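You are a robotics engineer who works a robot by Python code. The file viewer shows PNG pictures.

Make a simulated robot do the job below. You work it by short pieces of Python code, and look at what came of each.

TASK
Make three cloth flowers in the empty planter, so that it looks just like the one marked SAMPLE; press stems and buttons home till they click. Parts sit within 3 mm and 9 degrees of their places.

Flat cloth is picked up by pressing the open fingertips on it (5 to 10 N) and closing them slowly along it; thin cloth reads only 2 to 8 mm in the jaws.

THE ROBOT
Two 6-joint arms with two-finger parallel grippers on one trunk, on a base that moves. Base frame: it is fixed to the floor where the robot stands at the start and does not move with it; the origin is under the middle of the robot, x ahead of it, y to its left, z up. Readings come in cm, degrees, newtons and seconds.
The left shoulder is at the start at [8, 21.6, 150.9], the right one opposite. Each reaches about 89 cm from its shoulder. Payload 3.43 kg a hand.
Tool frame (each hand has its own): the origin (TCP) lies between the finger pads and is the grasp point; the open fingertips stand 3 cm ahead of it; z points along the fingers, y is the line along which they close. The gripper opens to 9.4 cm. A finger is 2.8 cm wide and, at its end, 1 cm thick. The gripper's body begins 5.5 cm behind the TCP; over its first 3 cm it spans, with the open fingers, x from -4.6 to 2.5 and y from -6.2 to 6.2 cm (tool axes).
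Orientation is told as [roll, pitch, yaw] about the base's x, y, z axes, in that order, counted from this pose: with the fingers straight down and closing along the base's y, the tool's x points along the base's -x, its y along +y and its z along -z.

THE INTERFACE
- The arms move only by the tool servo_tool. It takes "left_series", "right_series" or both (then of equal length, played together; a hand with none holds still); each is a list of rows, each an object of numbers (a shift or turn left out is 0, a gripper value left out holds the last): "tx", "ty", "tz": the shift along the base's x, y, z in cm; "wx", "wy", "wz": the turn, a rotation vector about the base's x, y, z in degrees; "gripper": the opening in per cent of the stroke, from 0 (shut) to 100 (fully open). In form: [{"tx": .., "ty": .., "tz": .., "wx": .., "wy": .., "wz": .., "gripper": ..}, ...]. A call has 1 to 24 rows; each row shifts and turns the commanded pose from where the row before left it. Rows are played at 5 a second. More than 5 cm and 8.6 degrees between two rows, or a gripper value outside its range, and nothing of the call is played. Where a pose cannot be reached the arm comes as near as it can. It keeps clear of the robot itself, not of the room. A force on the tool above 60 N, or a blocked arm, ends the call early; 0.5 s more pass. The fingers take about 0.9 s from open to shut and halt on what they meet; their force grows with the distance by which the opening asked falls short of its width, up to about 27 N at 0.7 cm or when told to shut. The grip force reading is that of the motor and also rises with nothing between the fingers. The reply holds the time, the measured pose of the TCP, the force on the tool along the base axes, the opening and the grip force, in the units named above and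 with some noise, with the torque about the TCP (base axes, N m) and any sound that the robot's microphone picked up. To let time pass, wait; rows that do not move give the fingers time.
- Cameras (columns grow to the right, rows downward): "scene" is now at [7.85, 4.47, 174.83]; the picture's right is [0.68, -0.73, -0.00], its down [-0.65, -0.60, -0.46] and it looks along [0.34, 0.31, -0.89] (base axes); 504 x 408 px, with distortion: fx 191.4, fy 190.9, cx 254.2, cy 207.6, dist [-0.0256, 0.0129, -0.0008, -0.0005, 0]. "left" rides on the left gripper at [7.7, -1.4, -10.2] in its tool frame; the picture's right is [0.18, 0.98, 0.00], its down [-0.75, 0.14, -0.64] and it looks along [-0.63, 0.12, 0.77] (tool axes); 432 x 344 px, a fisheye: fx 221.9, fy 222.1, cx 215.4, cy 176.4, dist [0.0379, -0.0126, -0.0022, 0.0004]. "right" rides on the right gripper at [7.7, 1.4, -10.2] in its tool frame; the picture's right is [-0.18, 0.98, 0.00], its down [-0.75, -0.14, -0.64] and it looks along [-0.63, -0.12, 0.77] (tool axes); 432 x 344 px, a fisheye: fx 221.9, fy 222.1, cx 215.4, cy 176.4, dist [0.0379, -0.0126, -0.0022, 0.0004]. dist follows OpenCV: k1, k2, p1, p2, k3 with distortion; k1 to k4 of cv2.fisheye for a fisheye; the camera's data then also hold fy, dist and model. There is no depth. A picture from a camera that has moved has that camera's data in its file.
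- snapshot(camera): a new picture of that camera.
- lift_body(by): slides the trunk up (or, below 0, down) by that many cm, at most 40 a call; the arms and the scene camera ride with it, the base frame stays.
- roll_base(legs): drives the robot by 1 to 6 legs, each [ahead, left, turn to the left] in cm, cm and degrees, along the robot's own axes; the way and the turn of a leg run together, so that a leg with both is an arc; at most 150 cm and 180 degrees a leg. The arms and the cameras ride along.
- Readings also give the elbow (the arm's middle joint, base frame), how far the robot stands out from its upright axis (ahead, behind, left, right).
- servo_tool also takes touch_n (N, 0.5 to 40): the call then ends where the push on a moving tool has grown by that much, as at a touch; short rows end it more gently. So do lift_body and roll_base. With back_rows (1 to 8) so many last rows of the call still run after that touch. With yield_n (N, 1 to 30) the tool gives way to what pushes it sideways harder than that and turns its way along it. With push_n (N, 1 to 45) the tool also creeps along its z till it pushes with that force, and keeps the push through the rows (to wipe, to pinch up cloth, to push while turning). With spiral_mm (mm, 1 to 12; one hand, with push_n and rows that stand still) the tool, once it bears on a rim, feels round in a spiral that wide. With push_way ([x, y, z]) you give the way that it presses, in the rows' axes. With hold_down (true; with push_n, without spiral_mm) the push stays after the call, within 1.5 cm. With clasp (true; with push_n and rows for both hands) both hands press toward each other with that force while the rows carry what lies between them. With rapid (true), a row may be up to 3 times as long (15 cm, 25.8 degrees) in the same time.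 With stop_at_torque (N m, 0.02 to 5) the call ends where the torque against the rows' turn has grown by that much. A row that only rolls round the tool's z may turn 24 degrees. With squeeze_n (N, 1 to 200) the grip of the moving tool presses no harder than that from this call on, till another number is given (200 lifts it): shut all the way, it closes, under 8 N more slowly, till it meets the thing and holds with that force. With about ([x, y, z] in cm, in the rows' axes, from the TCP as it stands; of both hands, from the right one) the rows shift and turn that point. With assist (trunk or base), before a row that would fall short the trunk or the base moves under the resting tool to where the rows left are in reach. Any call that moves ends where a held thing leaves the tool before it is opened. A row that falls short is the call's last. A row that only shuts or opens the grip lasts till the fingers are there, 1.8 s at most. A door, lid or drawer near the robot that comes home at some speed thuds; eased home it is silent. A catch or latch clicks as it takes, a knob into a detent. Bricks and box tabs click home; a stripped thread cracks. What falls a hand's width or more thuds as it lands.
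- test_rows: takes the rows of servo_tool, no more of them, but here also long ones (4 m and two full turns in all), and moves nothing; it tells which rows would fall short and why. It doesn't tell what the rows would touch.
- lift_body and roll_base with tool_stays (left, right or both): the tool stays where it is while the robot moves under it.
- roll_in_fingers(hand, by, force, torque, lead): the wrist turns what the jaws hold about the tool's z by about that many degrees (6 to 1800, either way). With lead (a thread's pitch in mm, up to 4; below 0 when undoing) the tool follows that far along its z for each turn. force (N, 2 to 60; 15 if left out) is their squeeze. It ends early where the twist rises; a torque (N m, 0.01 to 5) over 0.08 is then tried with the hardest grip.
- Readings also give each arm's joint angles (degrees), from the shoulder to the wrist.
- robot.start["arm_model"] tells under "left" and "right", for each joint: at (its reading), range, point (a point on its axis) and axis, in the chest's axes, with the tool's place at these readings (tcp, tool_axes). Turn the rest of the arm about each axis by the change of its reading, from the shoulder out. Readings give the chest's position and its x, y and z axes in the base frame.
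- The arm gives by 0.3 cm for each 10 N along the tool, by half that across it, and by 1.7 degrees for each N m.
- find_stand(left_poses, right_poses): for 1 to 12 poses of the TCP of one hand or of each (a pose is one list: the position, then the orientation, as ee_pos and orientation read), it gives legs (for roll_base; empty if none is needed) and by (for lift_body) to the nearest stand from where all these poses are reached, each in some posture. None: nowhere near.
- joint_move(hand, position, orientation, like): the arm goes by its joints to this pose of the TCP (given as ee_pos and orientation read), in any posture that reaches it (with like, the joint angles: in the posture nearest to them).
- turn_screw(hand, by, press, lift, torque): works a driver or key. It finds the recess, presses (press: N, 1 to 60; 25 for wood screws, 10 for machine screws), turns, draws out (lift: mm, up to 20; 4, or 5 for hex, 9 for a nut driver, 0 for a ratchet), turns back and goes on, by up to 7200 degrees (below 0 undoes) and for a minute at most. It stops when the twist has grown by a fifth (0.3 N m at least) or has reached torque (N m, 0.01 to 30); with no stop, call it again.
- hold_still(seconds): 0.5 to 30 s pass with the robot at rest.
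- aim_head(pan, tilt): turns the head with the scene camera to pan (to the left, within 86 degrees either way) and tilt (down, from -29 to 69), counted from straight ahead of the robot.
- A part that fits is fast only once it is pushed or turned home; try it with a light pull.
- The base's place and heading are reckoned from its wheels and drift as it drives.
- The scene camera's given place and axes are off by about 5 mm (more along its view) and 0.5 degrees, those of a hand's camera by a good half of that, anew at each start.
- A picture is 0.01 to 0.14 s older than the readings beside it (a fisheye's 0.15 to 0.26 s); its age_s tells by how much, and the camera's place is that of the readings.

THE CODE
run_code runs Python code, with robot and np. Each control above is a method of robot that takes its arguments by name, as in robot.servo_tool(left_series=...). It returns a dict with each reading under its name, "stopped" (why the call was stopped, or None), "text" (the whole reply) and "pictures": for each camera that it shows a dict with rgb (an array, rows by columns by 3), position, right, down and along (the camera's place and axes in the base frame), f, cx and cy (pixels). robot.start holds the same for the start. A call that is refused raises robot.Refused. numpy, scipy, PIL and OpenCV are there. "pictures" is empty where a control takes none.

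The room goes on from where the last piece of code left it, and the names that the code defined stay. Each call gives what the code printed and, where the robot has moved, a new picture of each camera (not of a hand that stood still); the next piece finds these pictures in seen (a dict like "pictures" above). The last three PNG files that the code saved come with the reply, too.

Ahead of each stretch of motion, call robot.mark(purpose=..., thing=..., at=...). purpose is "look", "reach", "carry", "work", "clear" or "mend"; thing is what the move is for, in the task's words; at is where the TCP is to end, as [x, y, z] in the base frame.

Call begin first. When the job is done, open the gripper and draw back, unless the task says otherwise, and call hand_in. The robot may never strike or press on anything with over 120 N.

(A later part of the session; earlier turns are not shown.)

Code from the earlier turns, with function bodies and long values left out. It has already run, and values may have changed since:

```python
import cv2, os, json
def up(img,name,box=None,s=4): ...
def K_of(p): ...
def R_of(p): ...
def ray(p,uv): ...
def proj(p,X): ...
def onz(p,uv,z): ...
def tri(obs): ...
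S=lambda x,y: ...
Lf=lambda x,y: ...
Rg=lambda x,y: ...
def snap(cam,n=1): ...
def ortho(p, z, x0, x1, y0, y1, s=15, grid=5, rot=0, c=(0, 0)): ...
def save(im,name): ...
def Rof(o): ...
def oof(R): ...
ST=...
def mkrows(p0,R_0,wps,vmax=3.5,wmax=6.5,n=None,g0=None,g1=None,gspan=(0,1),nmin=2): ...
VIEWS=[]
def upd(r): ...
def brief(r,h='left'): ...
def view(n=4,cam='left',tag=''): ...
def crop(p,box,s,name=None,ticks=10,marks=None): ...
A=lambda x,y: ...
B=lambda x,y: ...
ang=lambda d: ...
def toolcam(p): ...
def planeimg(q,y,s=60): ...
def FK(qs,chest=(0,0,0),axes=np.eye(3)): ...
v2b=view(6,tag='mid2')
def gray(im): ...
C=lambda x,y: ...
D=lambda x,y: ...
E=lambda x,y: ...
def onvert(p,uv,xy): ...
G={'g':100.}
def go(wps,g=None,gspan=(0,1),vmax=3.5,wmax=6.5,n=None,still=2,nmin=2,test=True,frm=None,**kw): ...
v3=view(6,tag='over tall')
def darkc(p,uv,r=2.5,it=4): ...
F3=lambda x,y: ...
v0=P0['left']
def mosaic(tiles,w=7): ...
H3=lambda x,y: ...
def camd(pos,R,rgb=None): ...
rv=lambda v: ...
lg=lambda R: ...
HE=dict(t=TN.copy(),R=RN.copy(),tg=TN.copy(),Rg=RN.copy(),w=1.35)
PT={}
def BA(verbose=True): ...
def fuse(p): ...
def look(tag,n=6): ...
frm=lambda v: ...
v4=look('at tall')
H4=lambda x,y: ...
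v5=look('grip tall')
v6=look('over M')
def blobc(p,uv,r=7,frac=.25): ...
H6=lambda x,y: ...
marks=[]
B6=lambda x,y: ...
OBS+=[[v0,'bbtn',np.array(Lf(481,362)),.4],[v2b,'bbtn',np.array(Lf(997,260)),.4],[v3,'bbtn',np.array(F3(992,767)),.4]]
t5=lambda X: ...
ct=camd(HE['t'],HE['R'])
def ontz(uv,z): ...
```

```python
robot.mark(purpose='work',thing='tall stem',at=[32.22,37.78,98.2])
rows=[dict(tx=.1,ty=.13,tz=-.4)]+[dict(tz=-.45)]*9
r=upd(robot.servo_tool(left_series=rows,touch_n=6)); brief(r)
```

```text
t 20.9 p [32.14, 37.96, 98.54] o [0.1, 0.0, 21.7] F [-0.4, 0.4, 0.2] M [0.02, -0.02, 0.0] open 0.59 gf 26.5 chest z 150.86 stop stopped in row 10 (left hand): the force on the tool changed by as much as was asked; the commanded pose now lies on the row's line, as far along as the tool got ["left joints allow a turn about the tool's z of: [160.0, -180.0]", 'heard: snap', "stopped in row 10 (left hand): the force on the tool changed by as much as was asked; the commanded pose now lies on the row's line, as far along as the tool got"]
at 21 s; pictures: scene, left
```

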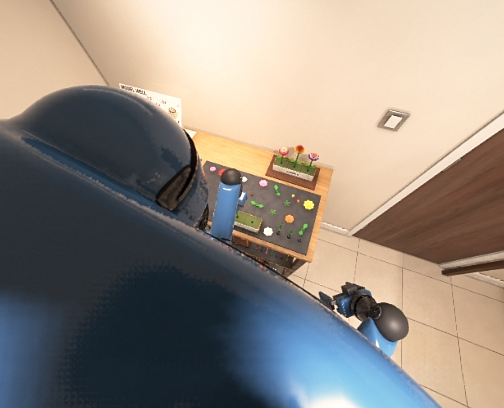

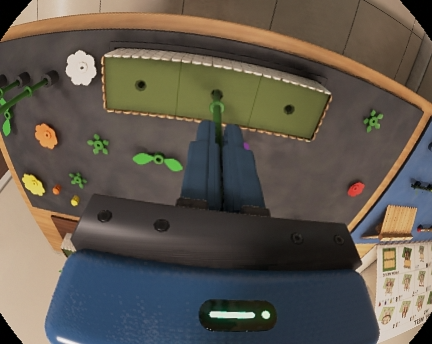

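```python
r=upd(robot.servo_tool(left_series=[dict(tz=-.12)]*5,touch_n=8)); brief(r)
r=upd(robot.hold_still(seconds=.5)); brief(r)
v7=look('M home')
```

```text
t 22.3 p [32.14, 37.96, 98.54] o [0.1, 0.0, 21.7] F [-1.0, 0.2, 2.0] M [-0.03, 0.01, 0.0] open 0.59 gf 27.1 chest z 150.86 stop stopped in row 4 (left hand): the force on the tool changed by as much as was asked; the commanded pose now lies on the row's line, as far along as the tool got ["left joints allow a turn about the tool's z of: [160.0, -180.0]", "stopped in row 4 (left hand): the force on the tool changed by as much as was asked; the commanded pose now lies on the row's line, as far along as the tool got"]
t 22.8 p [32.15, 37.96, 98.54] o [0.0, 0.0, 21.7] F [-1.2, -0.8, 1.4] M [-0.03, -0.01, -0.02] open 0.59 gf 26.9 chest z 150.87 stop None []
M home tool [32.19 37.89 98.61] [ 0.03 -0.02 21.7 ]
at 23 s; pictures: scene
```

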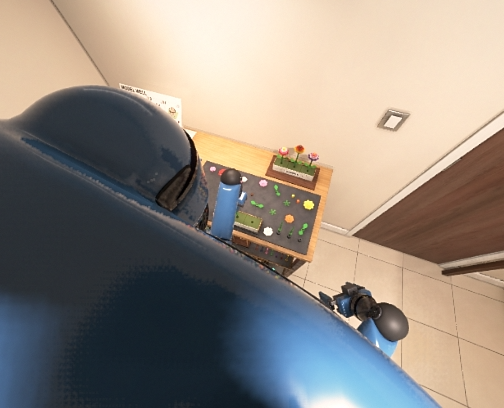

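```python
r=upd(robot.servo_tool(left_series=[dict(tz=.06)]*3+[dict(tx=0)]*3)); brief(r)
v7b=look('M pull')
def flow(a,b,box):
    x0,y0,x1,y1=box
    A_=gray(a['rgb'])[y0:y1,x0:x1].astype(np.float32); B_=gray(b['rgb'])[y0:y1,x0:x1].astype(np.float32)
    M=np.eye(2,3,dtype=np.float32); cc,M=cv2.findTransformECC(A_,B_,M,cv2.MOTION_TRANSLATION,(3,100,1e-6),None,3); return M[:,2],round(cc,3)
print('planter',flow(v7,v7b,(100,50,180,115)),flow(v7,v7b,(260,75,335,140)),'white',flow(v7,v7b,(60,45,100,90)),'collar',flow(v7,v7b,(205,98,228,118)))
crop(v7b,(170,60,270,150),10,'a.png')
```

```text
t 24.0 p [32.15, 37.97, 98.54] o [0.0, 0.0, 21.7] F [-1.2, -0.8, -2.9] M [-0.01, -0.06, 0.01] open 0.59 gf 27.3 chest z 150.87 stop None ["left joints allow a turn about the tool's z of: [160.0, -180.0]"]
M pull tool [32.19 37.9  98.61] [ 0.02 -0.02 21.7 ]
planter (array([ 0.02, -0.01], dtype=float32), 0.999) (array([-0.  ,  0.02], dtype=float32), 0.999) white (array([ 0., -0.], dtype=float32), 1.0) collar (array([ 0.02, -0.05], dtype=float32), 0.998)
at 24 s; pictures: scene, a.png
```

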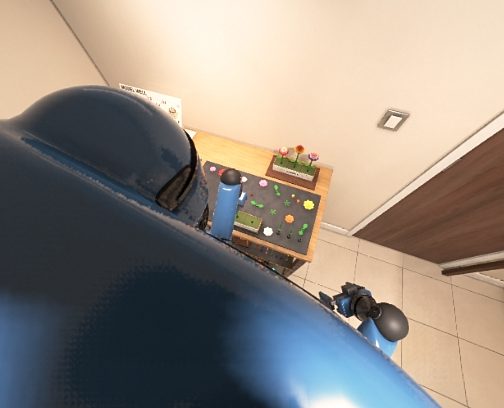

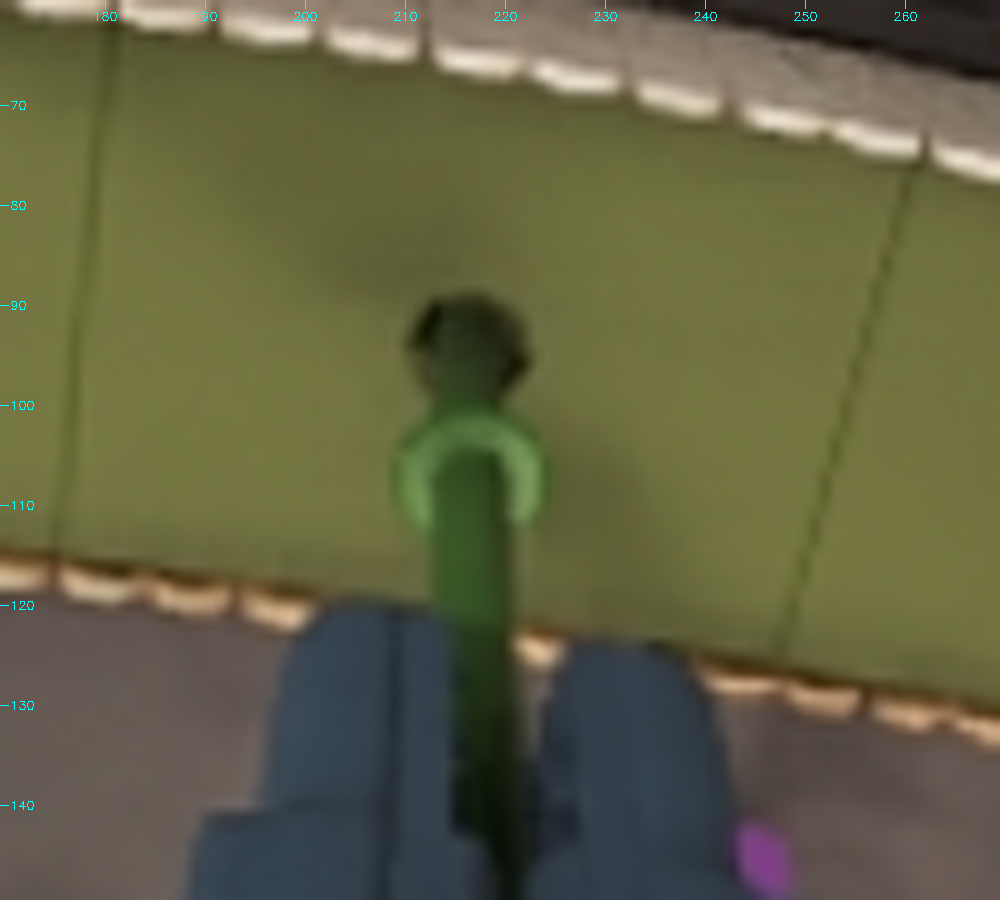

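```python
def quant(rows,g0):
    last=g0; fin=[r['gripper'] for r in rows if 'gripper' in r]
    if not fin: return rows
    fin=fin[-1]
    for r in rows:
        if 'gripper' in r:
            g=r['gripper']
            if abs(g-fin)<4.5: g=fin
            if abs(g-last)<4.5 and g!=fin: g=last
            r['gripper']=last=float(g)
    return rows
def go(wps,g=None,gspan=(0,1),vmax=3.5,wmax=6.5,n=None,still=3,nmin=2,test=True,frm=None,pre=None,**kw):
    p0,o0=(ST['left']['p'],ST['left']['o']) if frm is None else frm
    g0=G['g']
    for x in (pre or []): g0=x.get('gripper',g0)
    rows=quant(mkrows(p0,Rof(o0),wps,vmax=vmax,wmax=wmax,n=n,g0=g0,g1=g,gspan=gspan,nmin=nmin),g0)
    rows=(pre or [])+rows
    assert len(rows)<=24,len(rows)
    k=min(still,24-len(rows)); rows+=[dict(tx=0.)]*k
    if test:
        t=robot.test_rows(left_series=rows)
        if not t['text'].startswith('every row'):
            print('NOT MOVED:',t['text']); raise RuntimeError('reach')
    r=upd(robot.servo_tool(left_series=rows,**kw))
    if k<still and not r['stopped']: r=upd(robot.hold_still(seconds=.5))
    G['g']=g0 if g is None else g
    brief(r); return r
def brief(r,h='left'):
    extra=[l for l in r['text'].split('\n') if not l.startswith(('left_','right_','chest','stands','robot x','head pan','time_s','trunk travel','left joints allow','right joints allow','stopped in'))]
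    print('t',r.get('time_s'),'p',r[h+'_ee_pos'],'o',r[h+'_orientation'],'F',r[h+'_force'],'open',r[h+'_opening'],'gf',r[h+'_grasp_force'],'chest',r['chest position'][2],'stop',(r['stopped'] or '')[:90],extra)
def match(v,names,rr=None):
    for n in names:
        u=proj(v['c'],PT[n])[0]
        if not(6<u[0]<426 and 6<u[1]<190): continue
        dist=np.linalg.norm(PT[n]-v['c']['position'])
        if n in('hL','hR','hM'): c=blobc(v,u,222*.95/dist,.17)
        else: c=darkc(v,u,max(1.4,222*(.45 if n.startswith('leaf') else .34)/dist))
        print(n,(c-u).round(1),end='; ')
        if np.linalg.norm(c-u)<3: OBS.append([v,n,c])
    print()
match(v7b,['hL','hR','white_m','calyx1','leaf1','orange','calyx2','red_s','calyx3']); OBS.append([v6,'calyx3',darkc(v6,(361.2,111.7),2)])
VIEWS[:]=[v for v in VIEWS if v is not v7]
robot.mark(purpose='clear',thing='tall stem',at=[36,39.4,99.5])
r=upd(robot.servo_tool(left_series=[dict(tz=-.1,gripper=26),dict(gripper=26)])); G['g']=26; brief(r)
robot.mark(purpose='reach',thing='medium stem',at=[41.03,17.72,94.6])
r=go([((36.3,39.5,99.3),(0,0,22),2),((45.6,19.5,96),(0,0,22),2.5),((41.03,17.72,94.6),(0,0,22))],frm=frm(v7b),vmax=3)
v8=look('at med'); crop(v8,(150,40,350,215),6,'a.png')
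```

```text
hL [0.6 0.2]; hR [ 0.8 -0. ]; white_m [0.4 0.2]; calyx1 [ 0.3 -0. ]; leaf1 [ 0.1 -0.1]; orange [ 0.2 -0.1]; calyx2 [ 0.2 -0. ]; red_s [-0.3  0.3]; calyx3 [0.1 0.3]; 
t 24.9 p [32.18, 37.98, 98.52] o [0.1, 0.0, 22.4] F [0.1, -0.1, 0.1] open 2.48 gf 0.1 chest 150.87 stop  []
t 28.2 p [41.12, 17.47, 94.61] o [0.1, 0.0, 22.4] F [-0.4, -1.2, -0.1] open 2.48 gf 0.0 chest 150.87 stop  []
at med tool [41.14 17.53 94.64] [ 0.07 -0.   22.33]
at 28 s; pictures: scene, left, a.png
```

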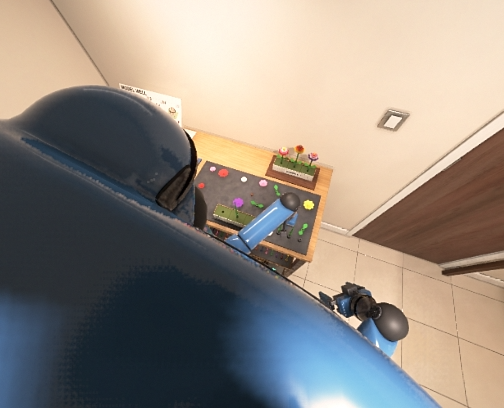

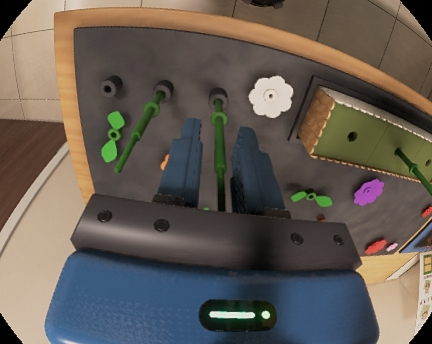

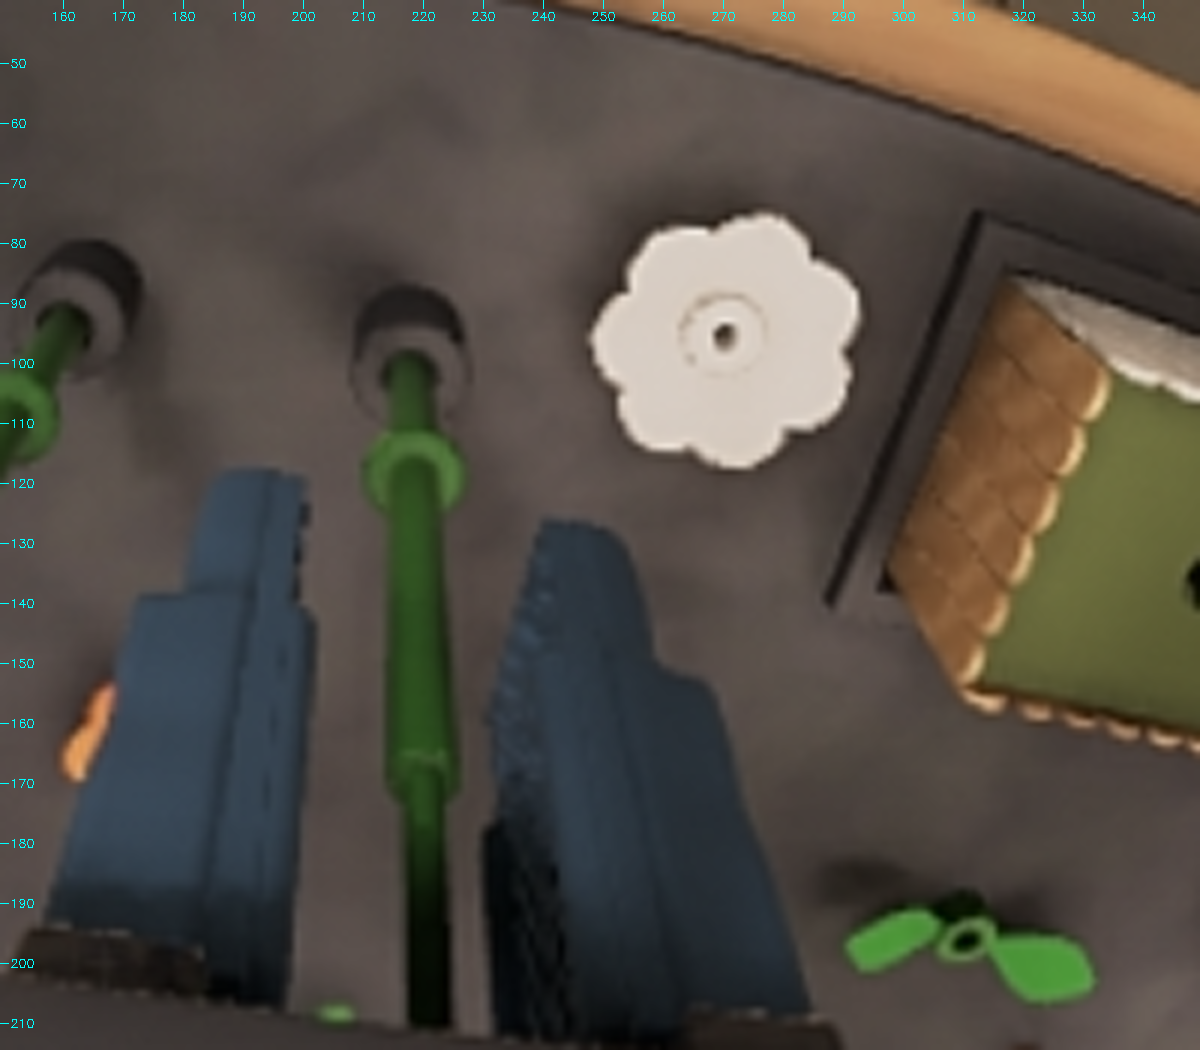

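```python
H8=lambda x,y:(150+(x+.5)/6-.5,40+(y+.5)/6-.5)
match(v8,['hR','white_m','leaf1','leaf3','purple'])
OBS+=[[v8,'Ah',np.array(H8(411,372)),.35],[v8,'Ac',np.array(H8(414,476)),.35],[v8,'As',np.array(H8(422,779)),.35],[v8,'Bh',np.array(H8(65,326)),.35]]
BA(False); print(v8['tp'],oof(v8['tR']))
t8=lambda X:v8['tR'].T@(X-v8['tp'])
print([t8(PT[n]) for n in ['Ah','Ac','As']],PT['As'])
d=PT['As']-v8['tp']; print(d)
r=upd(robot.servo_tool(left_series=[dict(tx=float(d[0]),ty=float(d[1]),gripper=16),dict(gripper=0),dict(tx=0),dict(tx=0)])); G['g']=0; brief(r)
v9=look('grip med'); crop(v9,(190,75,250,150),10,'a.png')
```

```text
hR [0.3 0.7]; white_m [-0.5  0.3]; leaf3 [-0.3  0.5]; 
[41.09 17.54 94.57] [ 0.06  0.01 22.32]
[array([ 0.08,  0.17, 10.1 ]), array([0.  , 0.17, 6.41]), array([-0.08,  0.22, -0.1 ])] [41.09 17.78 94.67]
[-0.01  0.24  0.1 ]
t 29.3 p [41.01, 17.8, 94.58] o [0.0, 0.0, 22.4] F [1.5, -0.4, 1.3] open 0.57 gf 26.9 chest 150.87 stop  []
grip med tool [41.01 17.73 94.58] [-0.04 -0.   22.36]
at 29 s; pictures: scene, left, a.png
```

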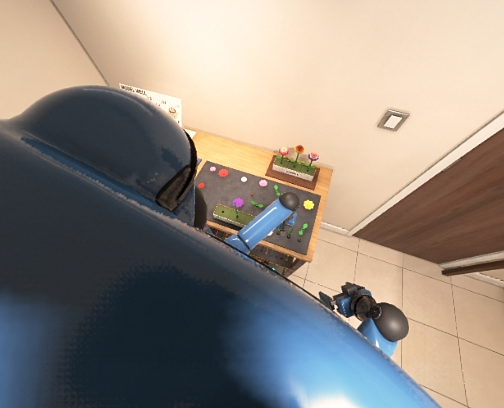

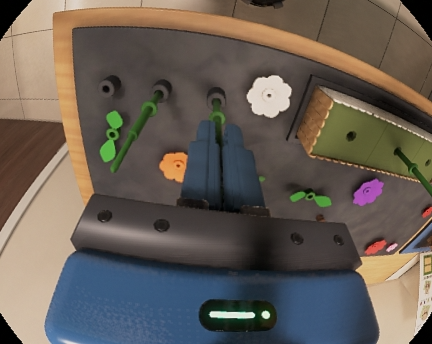

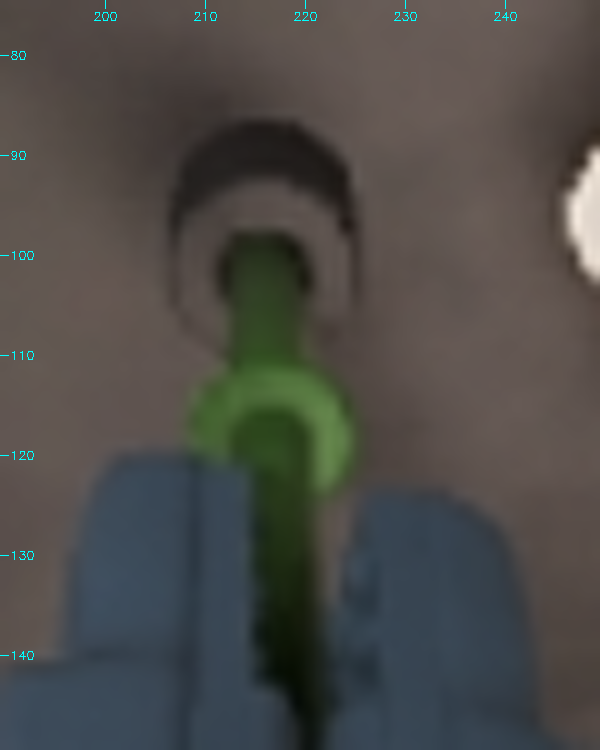

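```python
robot.mark(purpose='carry',thing='medium stem',at=[35.2,30.45,99.6])
r=go([((41.01,17.73,100.0),(0,0,22.3),2.0),((35.22,30.45,99.6),(0,0,22.3))],frm=frm(v9),vmax=2.5)
v10=look('over R'); match(v10,['hL','white_m','calyx1','leaf1','orange','calyx2','leaf3','calyx3','purple']); BA(False)
print(v10['tp'],oof(v10['tR']))
crop(v10,(195,75,240,130),16,'a.png',ticks=5,marks=list(proj(v10['c'],[PT['hR']])))
crop(v10,(230,70,400,200),7,'b.png')
```

```text
t 32.0 p [35.21, 30.65, 99.71] o [0.1, 0.0, 22.4] F [0.3, -0.1, 0.1] open 0.57 gf 27.0 chest 150.87 stop  []
over R tool [35.29 30.57 99.74] [ 0.08  0.04 22.35]
hL [-0.1  0.2]; white_m [0.2 0.2]; calyx1 [0.1 0.3]; leaf1 [8.4 0.1]; orange [0.1 0.1]; calyx2 [0.5 0.2]; leaf3 [0.2 0.1]; calyx3 [ 0.  -0.1]; purple [0.4 0. ]; 
[35.28 30.56 99.74] [ 0.09  0.05 22.34]
at 32 s; pictures: scene, left, a.png, b.png
```

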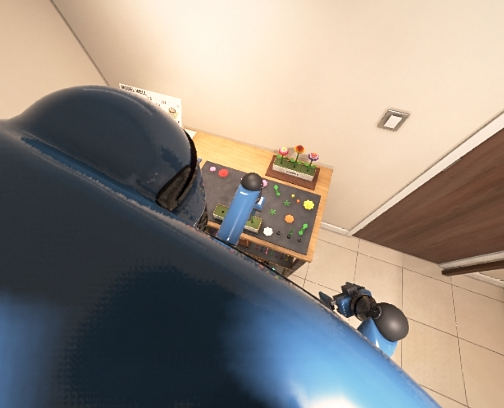

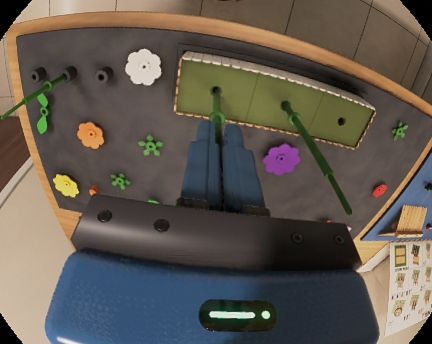

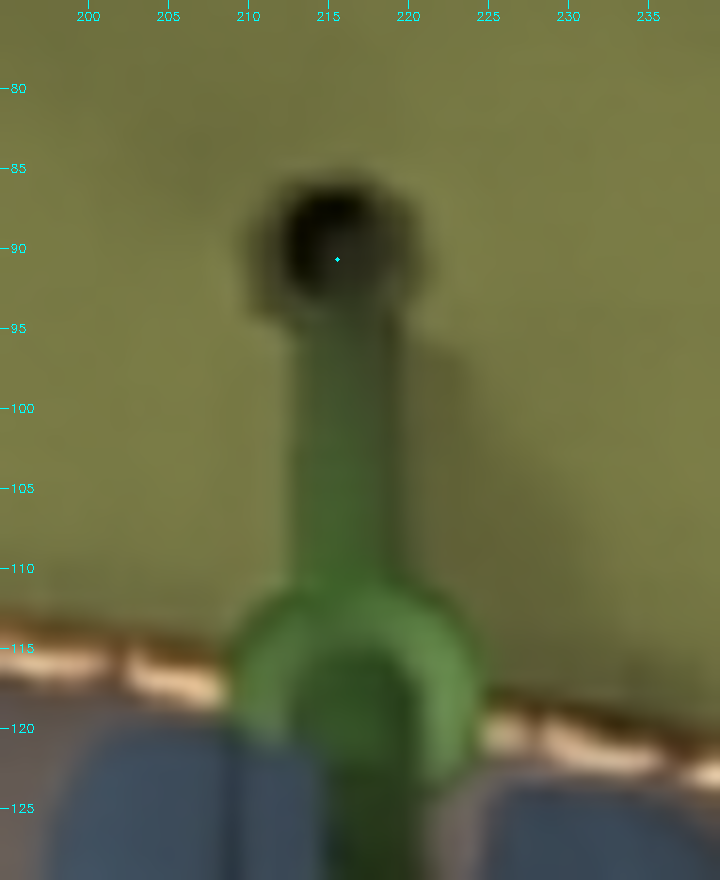

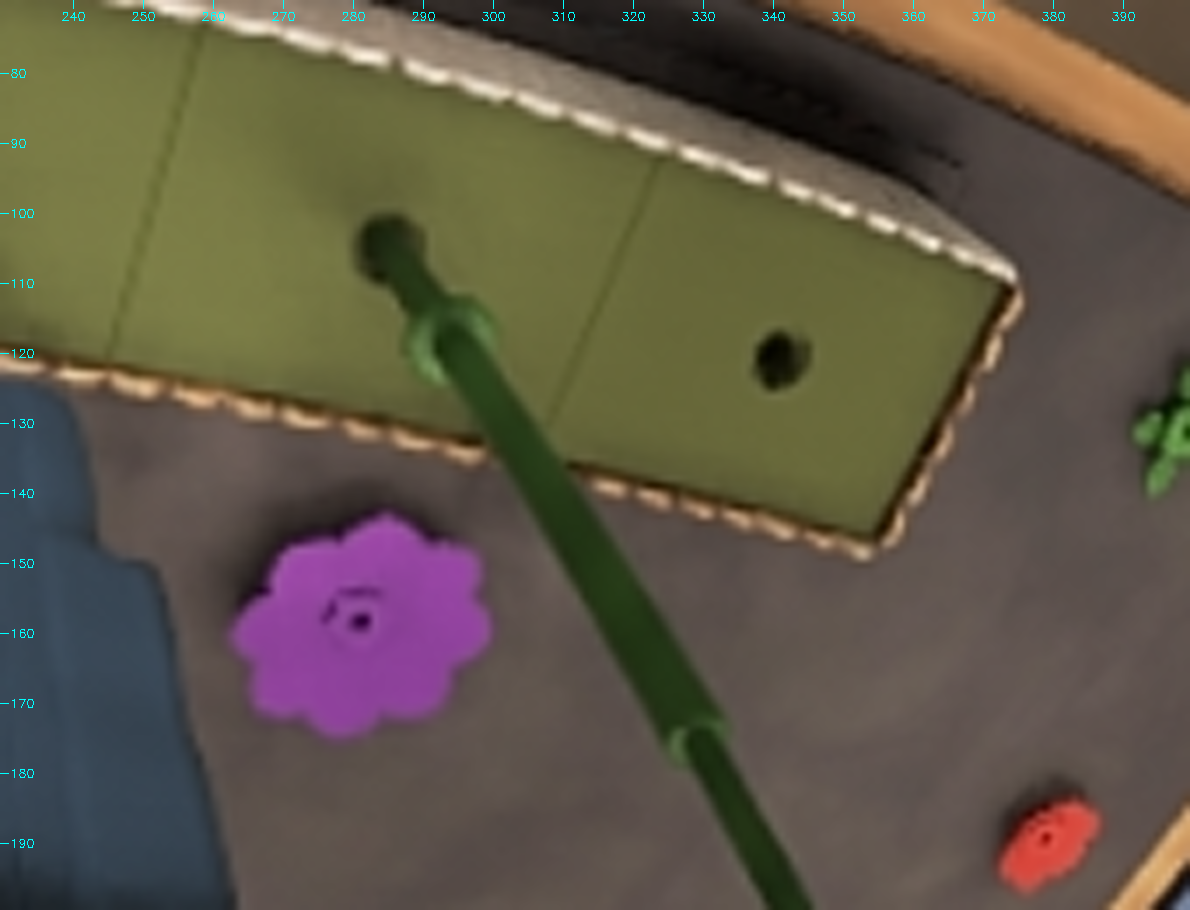

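```python
robot.mark(purpose='work',thing='medium stem',at=[35.22,30.44,96.3])
rows=[dict(tx=-.05,ty=-.12,tz=-.45)]+[dict(tz=-.45)]*6+[dict(tz=-.2)]*5
r=upd(robot.servo_tool(left_series=rows,touch_n=9)); brief(r)
snapped='snap' in r['text']
if snapped and abs(r['left_ee_pos'][2]-96.3)<.2:
    r=upd(robot.servo_tool(left_series=[dict(tz=.06)]*3+[dict(tx=0)]*3)); brief(r)
v11=look('R home'); crop(v11,(170,60,270,150),8,'a.png')
```

```text
t 34.7 p [35.2, 30.44, 96.41] o [0.0, 0.0, 22.4] F [2.1, -2.5, 0.3] open 0.57 gf 26.5 chest 150.81 stop stopped in row 11 (left hand): the force on the tool changed by as much as was asked; the  ['heard: snap']
t 36.0 p [35.21, 30.45, 96.44] o [0.0, 0.0, 22.4] F [1.0, -0.5, -4.7] open 0.57 gf 27.3 chest 150.82 stop  []
R home tool [35.21 30.48 96.4 ] [-0.01  0.   22.31]
at 36 s; pictures: scene, left, a.png
```

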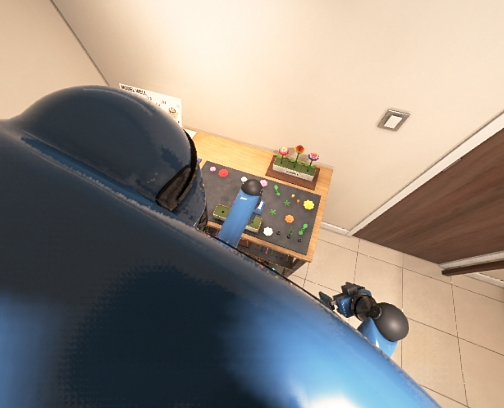

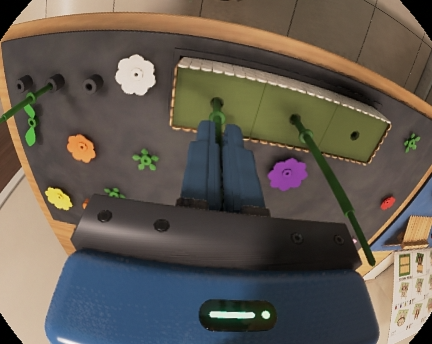

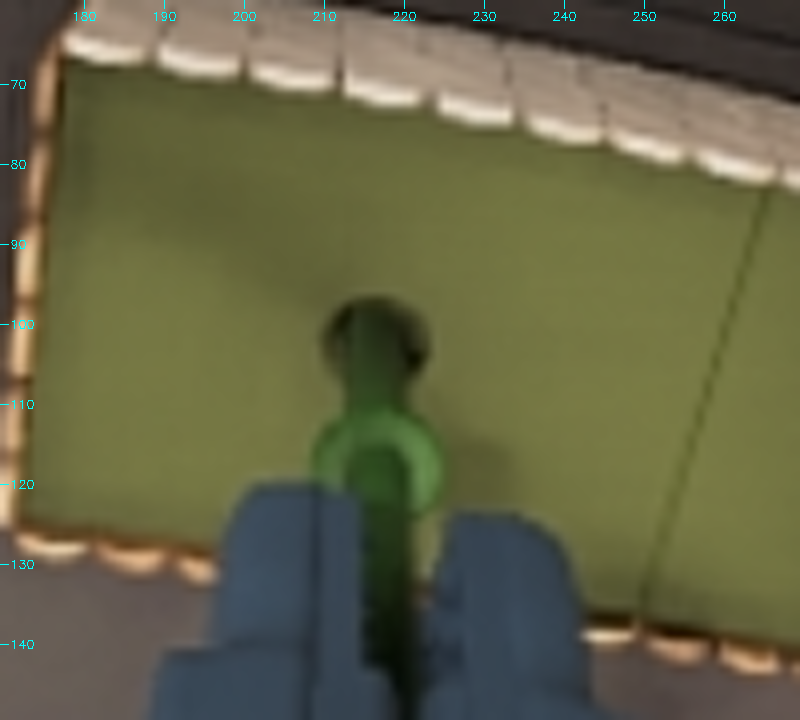

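```python
match(v11,['hL','white_m','calyx1','orange','leaf3','calyx3','purple','red_s'])
robot.mark(purpose='clear',thing='medium stem',at=[39,32,97.2])
r=upd(robot.servo_tool(left_series=[dict(tz=-.1,gripper=26),dict(gripper=26)])); G['g']=26; brief(r)
robot.mark(purpose='reach',thing='short stem',at=[43.1,12.6,93.3])
r=go([((39.3,32.1,97.2),(0,0,22),2),((47,14.3,94.3),(0,0,22),2.2),((43.1,12.65,93.3),(0,0,22))],frm=frm(v11),vmax=3)
v12=look('at short'); match(v12,['white_m','leaf3','calyx1','leaf1','purple']); crop(v12,(150,60,350,215),6,'a.png'); crop(v12,(330,100,432,230),8,'b.png')
```

```text
hL [0.3 0.2]; white_m [0.3 0.2]; calyx1 [-0.   0.3]; orange [0.1 0.1]; leaf3 [0.  0.2]; calyx3 [0.2 0.2]; purple [0.1 0.4]; 
t 36.9 p [35.16, 30.65, 96.49] o [0.0, 0.0, 22.4] F [0.1, 0.4, 0.0] open 2.49 gf 0.0 chest 150.83 stop  []
t 40.0 p [42.98, 12.75, 93.41] o [0.0, 0.0, 22.4] F [0.1, -1.3, 0.1] open 2.49 gf 0.1 chest 150.85 stop  []
at short tool [43.01 12.79 93.37] [-0.03  0.03 22.38]
white_m [1.5 0.6]; leaf3 [1.3 0.8];
at 40 s; pictures: scene, left, a.png, b.png
```

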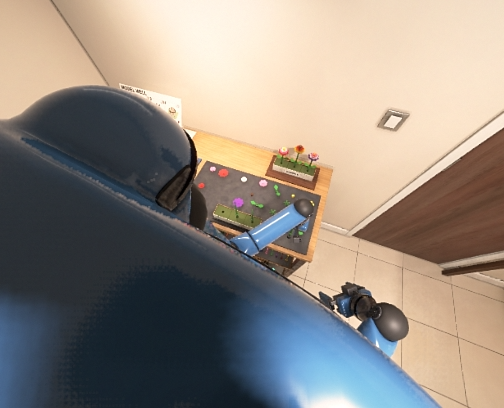

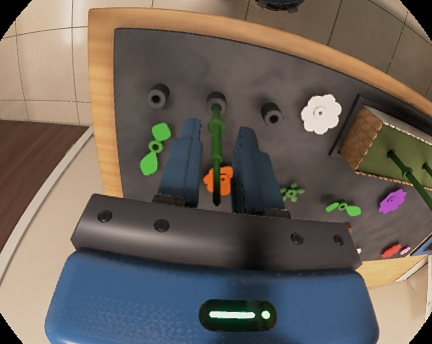

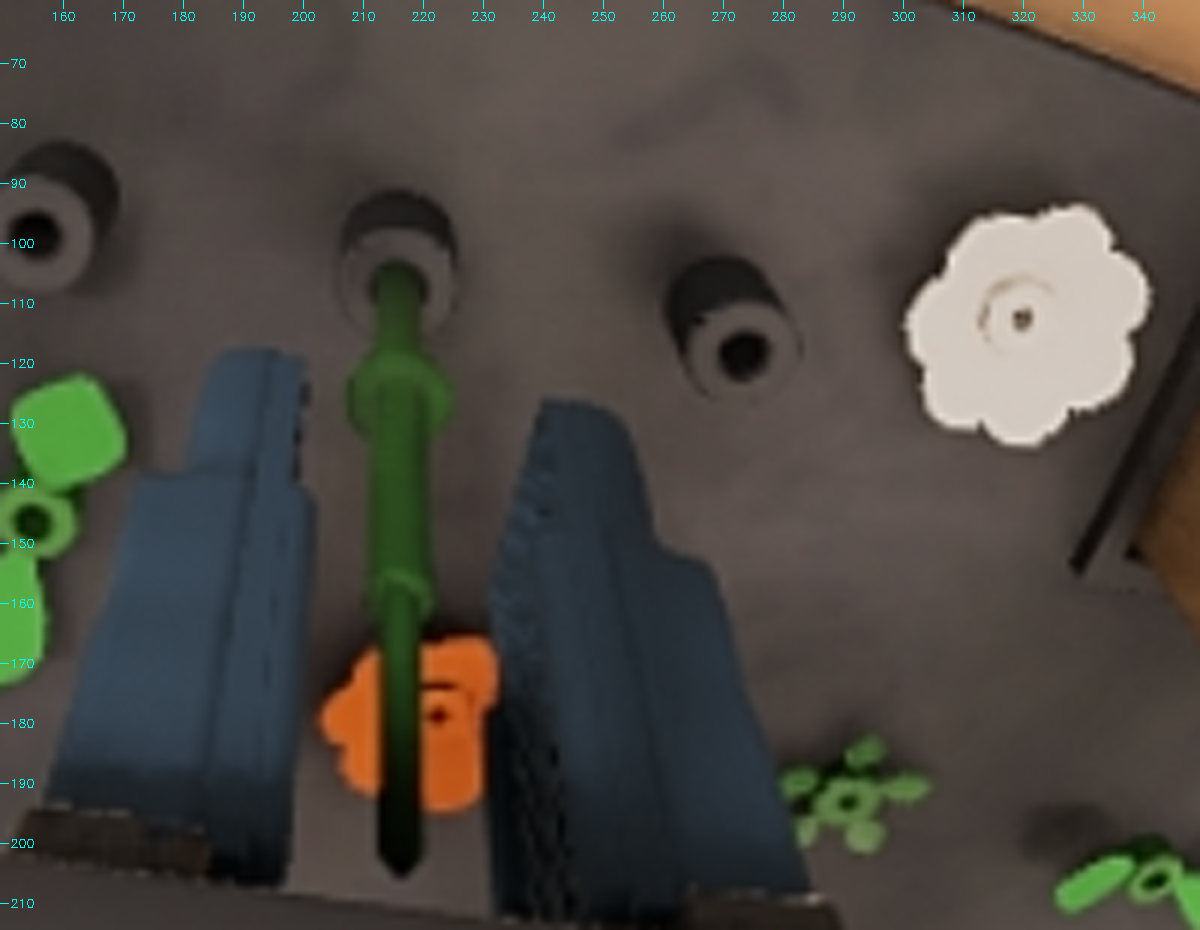

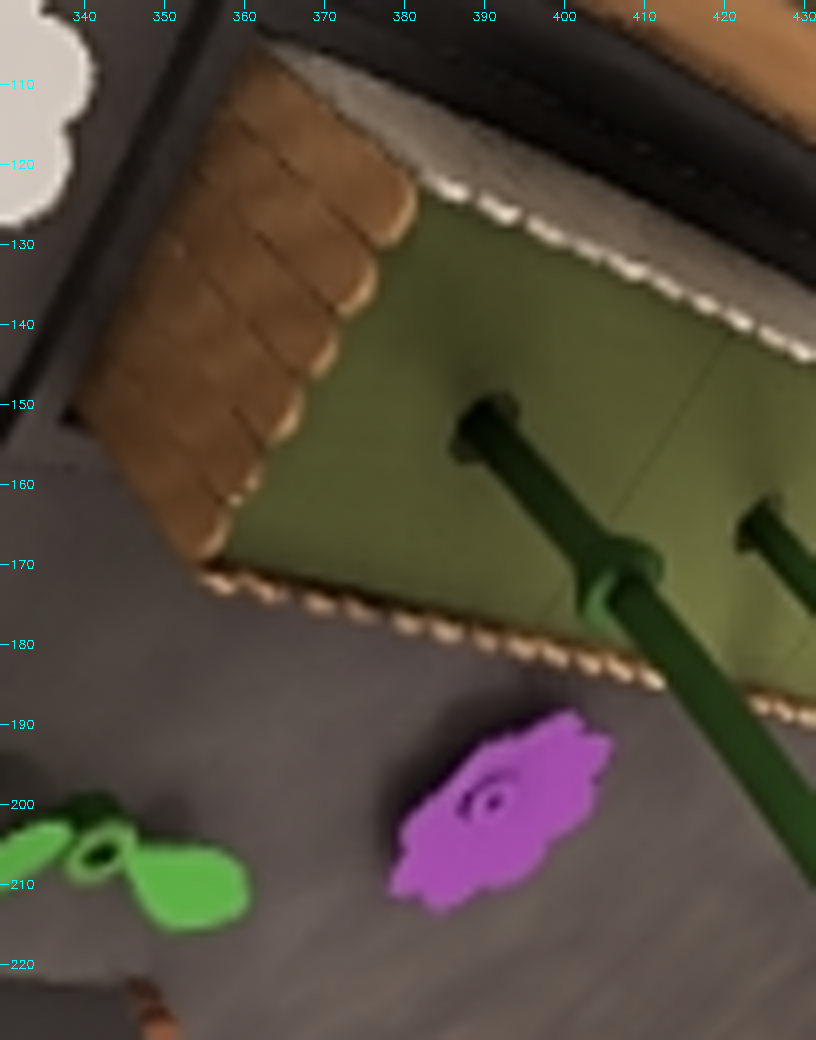

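```python
H12=lambda x,y:(150+(x+.5)/6-.5,60+(y+.5)/6-.5)
OBS+=[[v12,'Ah',darkc(v12,H12(742,354),6)],[v12,'Ch',darkc(v12,H12(37,235),6)],[v12,'Bh',np.array(H12(399,287)),.35],[v12,'Bc',np.array(H12(400,399)),.35],[v12,'Bs',np.array(H12(401,598)),.35],
 [v12,'orange',darkc(v12,H12(438,716),2)],[v12,'calyx1',darkc(v12,H12(848,802),2)],[v12,'leaf1',darkc(v12,H12(1157,880),2.3)],[v12,'purple',darkc(v12,(391,199.8),1.4)]]
BA(False); print(v12['tp'],PT['Bs'],PT['Bh'])
d=PT['Bs']-v12['tp']; print(d)
r=upd(robot.servo_tool(left_series=[dict(tx=float(d[0]),ty=float(d[1]),gripper=16),dict(gripper=0),dict(tx=0)])); G['g']=0; brief(r)
assert .45<r['left_opening']<.75
p=ST['left']['p'].copy()
robot.mark(purpose='carry',thing='short stem',at=[29.1,45.25,98.4])
r=go([((p[0],p[1],98.8),(0,0,22.3),2.0),((41.5,32,98.6),(0,0,22.3),5),((35,46.3,98.5),(0,0,22.3),3),((29.1,45.25,98.4),(0,0,22.3))],vmax=3.2)
v13=look('over L'); match(v13,['white_m','calyx1','leaf1','orange','red_s','calyx3','purple']); BA(False)
print(v13['tp'],oof(v13['tR']))
crop(v13,(195,75,240,130),16,'a.png',ticks=5,marks=list(proj(v13['c'],[PT['hL']])))
crop(v13,(10,40,200,220),6,'b.png')
```

```text
[43.05 12.67 93.31] [43.11 12.7  92.48] [43.06 12.64 84.53]
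[ 0.07  0.03 -0.83]
t 41.4 p [43.16, 12.83, 93.32] o [-0.2, 0.0, 21.8] F [-0.2, 0.0, 0.4] open 0.57 gf 26.8 chest 150.85 stop  []
t 45.3 p [29.23, 45.19, 98.44] o [0.2, 0.2, 22.3] F [0.6, 0.4, -0.3] open 0.57 gf 27.1 chest 150.85 stop  []
over L tool [29.19 45.1  98.39] [ 0.23  0.14 22.32]
white_m [0.1 0.7]; calyx1 [0.4 0.6]; leaf1 [0.4 0.4]; orange [-2.2 -2.7]; red_s [0.1 0.1]; calyx3 [0.3 0.4]; purple [0.2 0.6]; 
[29.17 45.06 98.39] [ 0.24  0.15 22.27]
at 45 s; pictures: scene, left, a.png, b.png
```

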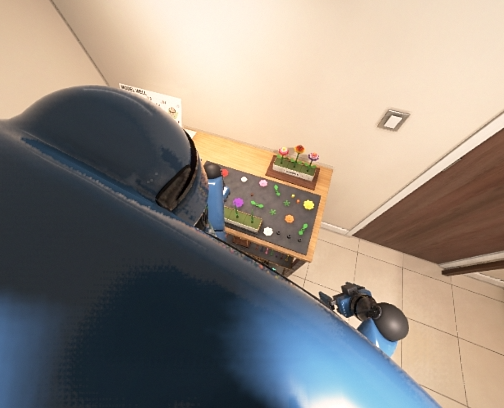

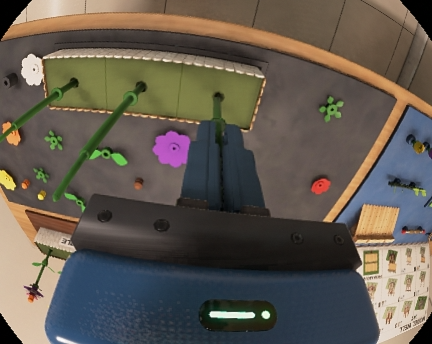

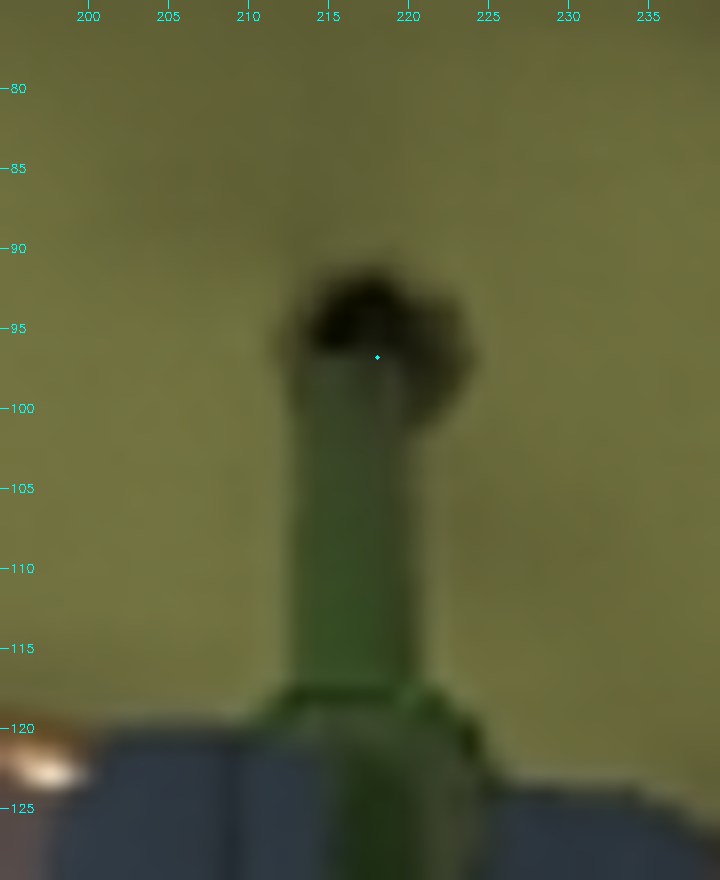

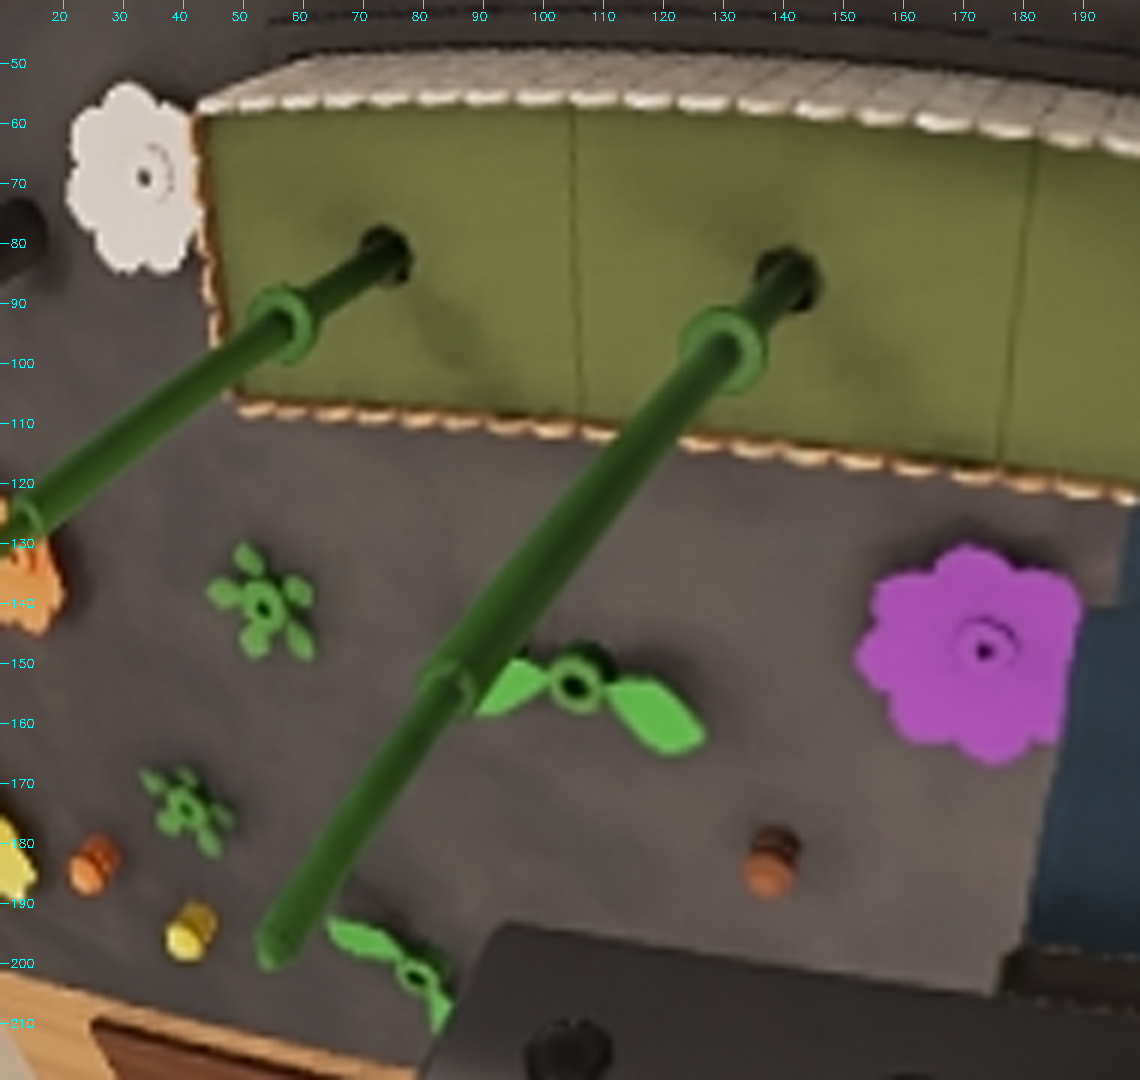

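```python
robot.mark(purpose='work',thing='short stem',at=[29.17,45.25,95.1])
rows=[dict(tx=.0,ty=.18,tz=-.45)]+[dict(tz=-.45)]*6+[dict(tz=-.2)]*5
r=upd(robot.servo_tool(left_series=rows,touch_n=9)); brief(r)
if 'snap' in r['text'] and abs(r['left_ee_pos'][2]-95.1)<.25:
    r=upd(robot.servo_tool(left_series=[dict(tz=.05)]*3+[dict(tx=0)]*3)); brief(r)
v14=look('L home'); match(v14,['white_m','calyx1','leaf1','red_s','calyx3','purple']); BA(False); print(v14['tp'])
crop(v14,(0,40,300,260),4,'a.png')
```

```text
t 48.1 p [29.15, 45.31, 95.06] o [0.0, 0.1, 22.2] F [1.8, -1.4, -0.1] open 0.61 gf 26.7 chest 150.78 stop stopped in row 12 (left hand): the force on the tool changed by as much as was asked; the  ['heard: snap']
t 49.4 p [29.15, 45.31, 95.06] o [0.0, 0.1, 22.2] F [1.2, -2.1, -2.0] open 0.61 gf 27.2 chest 150.79 stop  []
L home tool [29.16 45.34 95.08] [-0.03 -0.   22.28]
white_m [0.3 0.4]; calyx1 [0.4 0.2]; leaf1 [0.5 0.1]; calyx3 [-0.4  0.5]; purple [0.2 0.1]; 
[29.12 45.31 95.11]
at 49 s; pictures: scene, left, a.png
```

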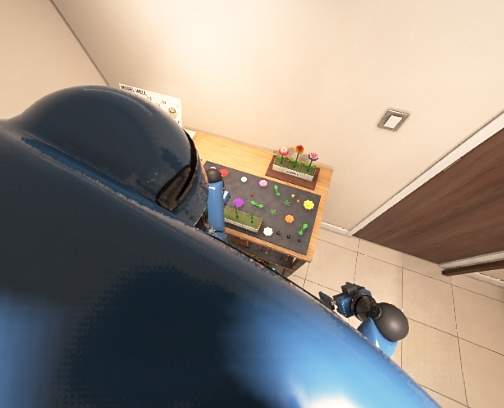

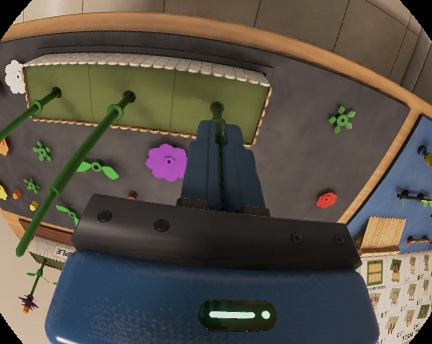

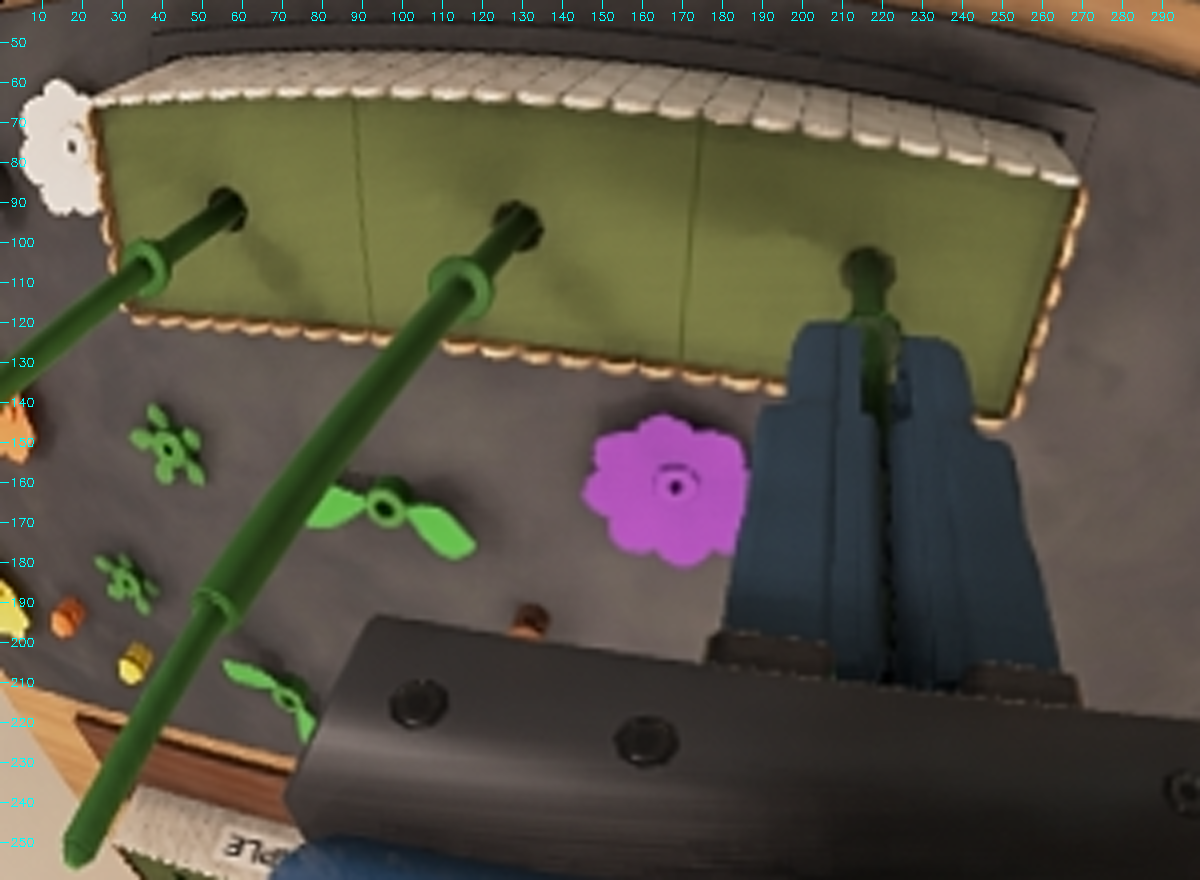

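```python
def orth(v,c,z,half,s=60,rot=22.4):
    q=dict(v['c']); q['rgb']=v['rgb']
    return ortho(q,z,-half,half,-half,half,s,grid=0,rot=rot,c=c[:2])
def planez(views,c,half,zs,chan=None):
    out=[]
    for z in zs:
        ims=[orth(v,c,z,half,20).astype(np.float32) for v in views]
        ims=[(im.mean(2) if chan is None else chan(im)) for im in ims]
        ims=[(im-im.mean())/im.std() for im in ims]
        out.append(np.var(ims,0).mean())
    return zs[int(np.argmin(out))],np.round(min(out),3)
print('white rim',planez([v3,v4,v6,v8,v12,v10],PT['white_m'],2.7,np.arange(82.6,84.6,.05)))
print('purple rim',planez([v0,v2b,v10,v8,v11],PT['purple'],3.2,np.arange(82.6,84.6,.05),lambda im:im[:,:,2]-im[:,:,1]))
print('orange rim',planez([v0,v6,v10,v11],PT['orange'],2.8,np.arange(82.6,84.6,.05),lambda im:im[:,:,0]-im[:,:,2]))
print('red_s rim',planez([v0,v6,v13,v14,v10],PT['red_s'],2.2,np.arange(82.6,84.6,.05),lambda im:im[:,:,0]-im[:,:,2]))
print('calyx rim',planez([v0,v2b,v6,v10,v13],PT['calyx1'],2.2,np.arange(82.6,84.6,.05),lambda im:im[:,:,1]-im[:,:,2]))
for c,vs in [((42,27.),[v0,v6,v10]),((34,58),[v0,v6,v13,v14]),((40.5,12),[v3,v8,v12,v6])]:
    print('mat',planez(vs,np.array(c),1.8 if c[1]<30 else 4,np.arange(81.5,83.5,.05)))
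tiles=[orth(v,PT['white_m'],83.5,3,45) for v in [v8,v12,v4,v6]]+[orth(v,PT['purple'],83.7,3.3,41) for v in [v0,v10,v8,v14]]+[orth(v,PT['calyx1'],83.2,2.2,61) for v in [v2b,v10,v12,v4]]
save(mosaic(tiles,4),'a.png')
save(mosaic([crop(v12,(368,182,412,220),14,ticks=0),crop(v8,(348,172,392,212),14,ticks=0),crop(v12,(320,192,365,222),14,ticks=0),crop(v12,(272,178,310,206),14,ticks=0)],2),'b.png')
```

```text
white rim (np.float64(83.64999999999993), np.float32(0.017))
purple rim (np.float64(83.59999999999994), np.float32(0.006))
orange rim (np.float64(83.59999999999994), np.float32(0.005))
red_s rim (np.float64(83.34999999999995), np.float32(0.007))
calyx rim (np.float64(83.14999999999996), np.float32(0.016))
mat (np.float64(82.39999999999995), np.float32(0.678))
mat (np.float64(82.14999999999996), np.float32(0.746))
mat (np.float64(82.79999999999993), np.float32(0.093))
at 49 s; pictures: a.png, b.png
```

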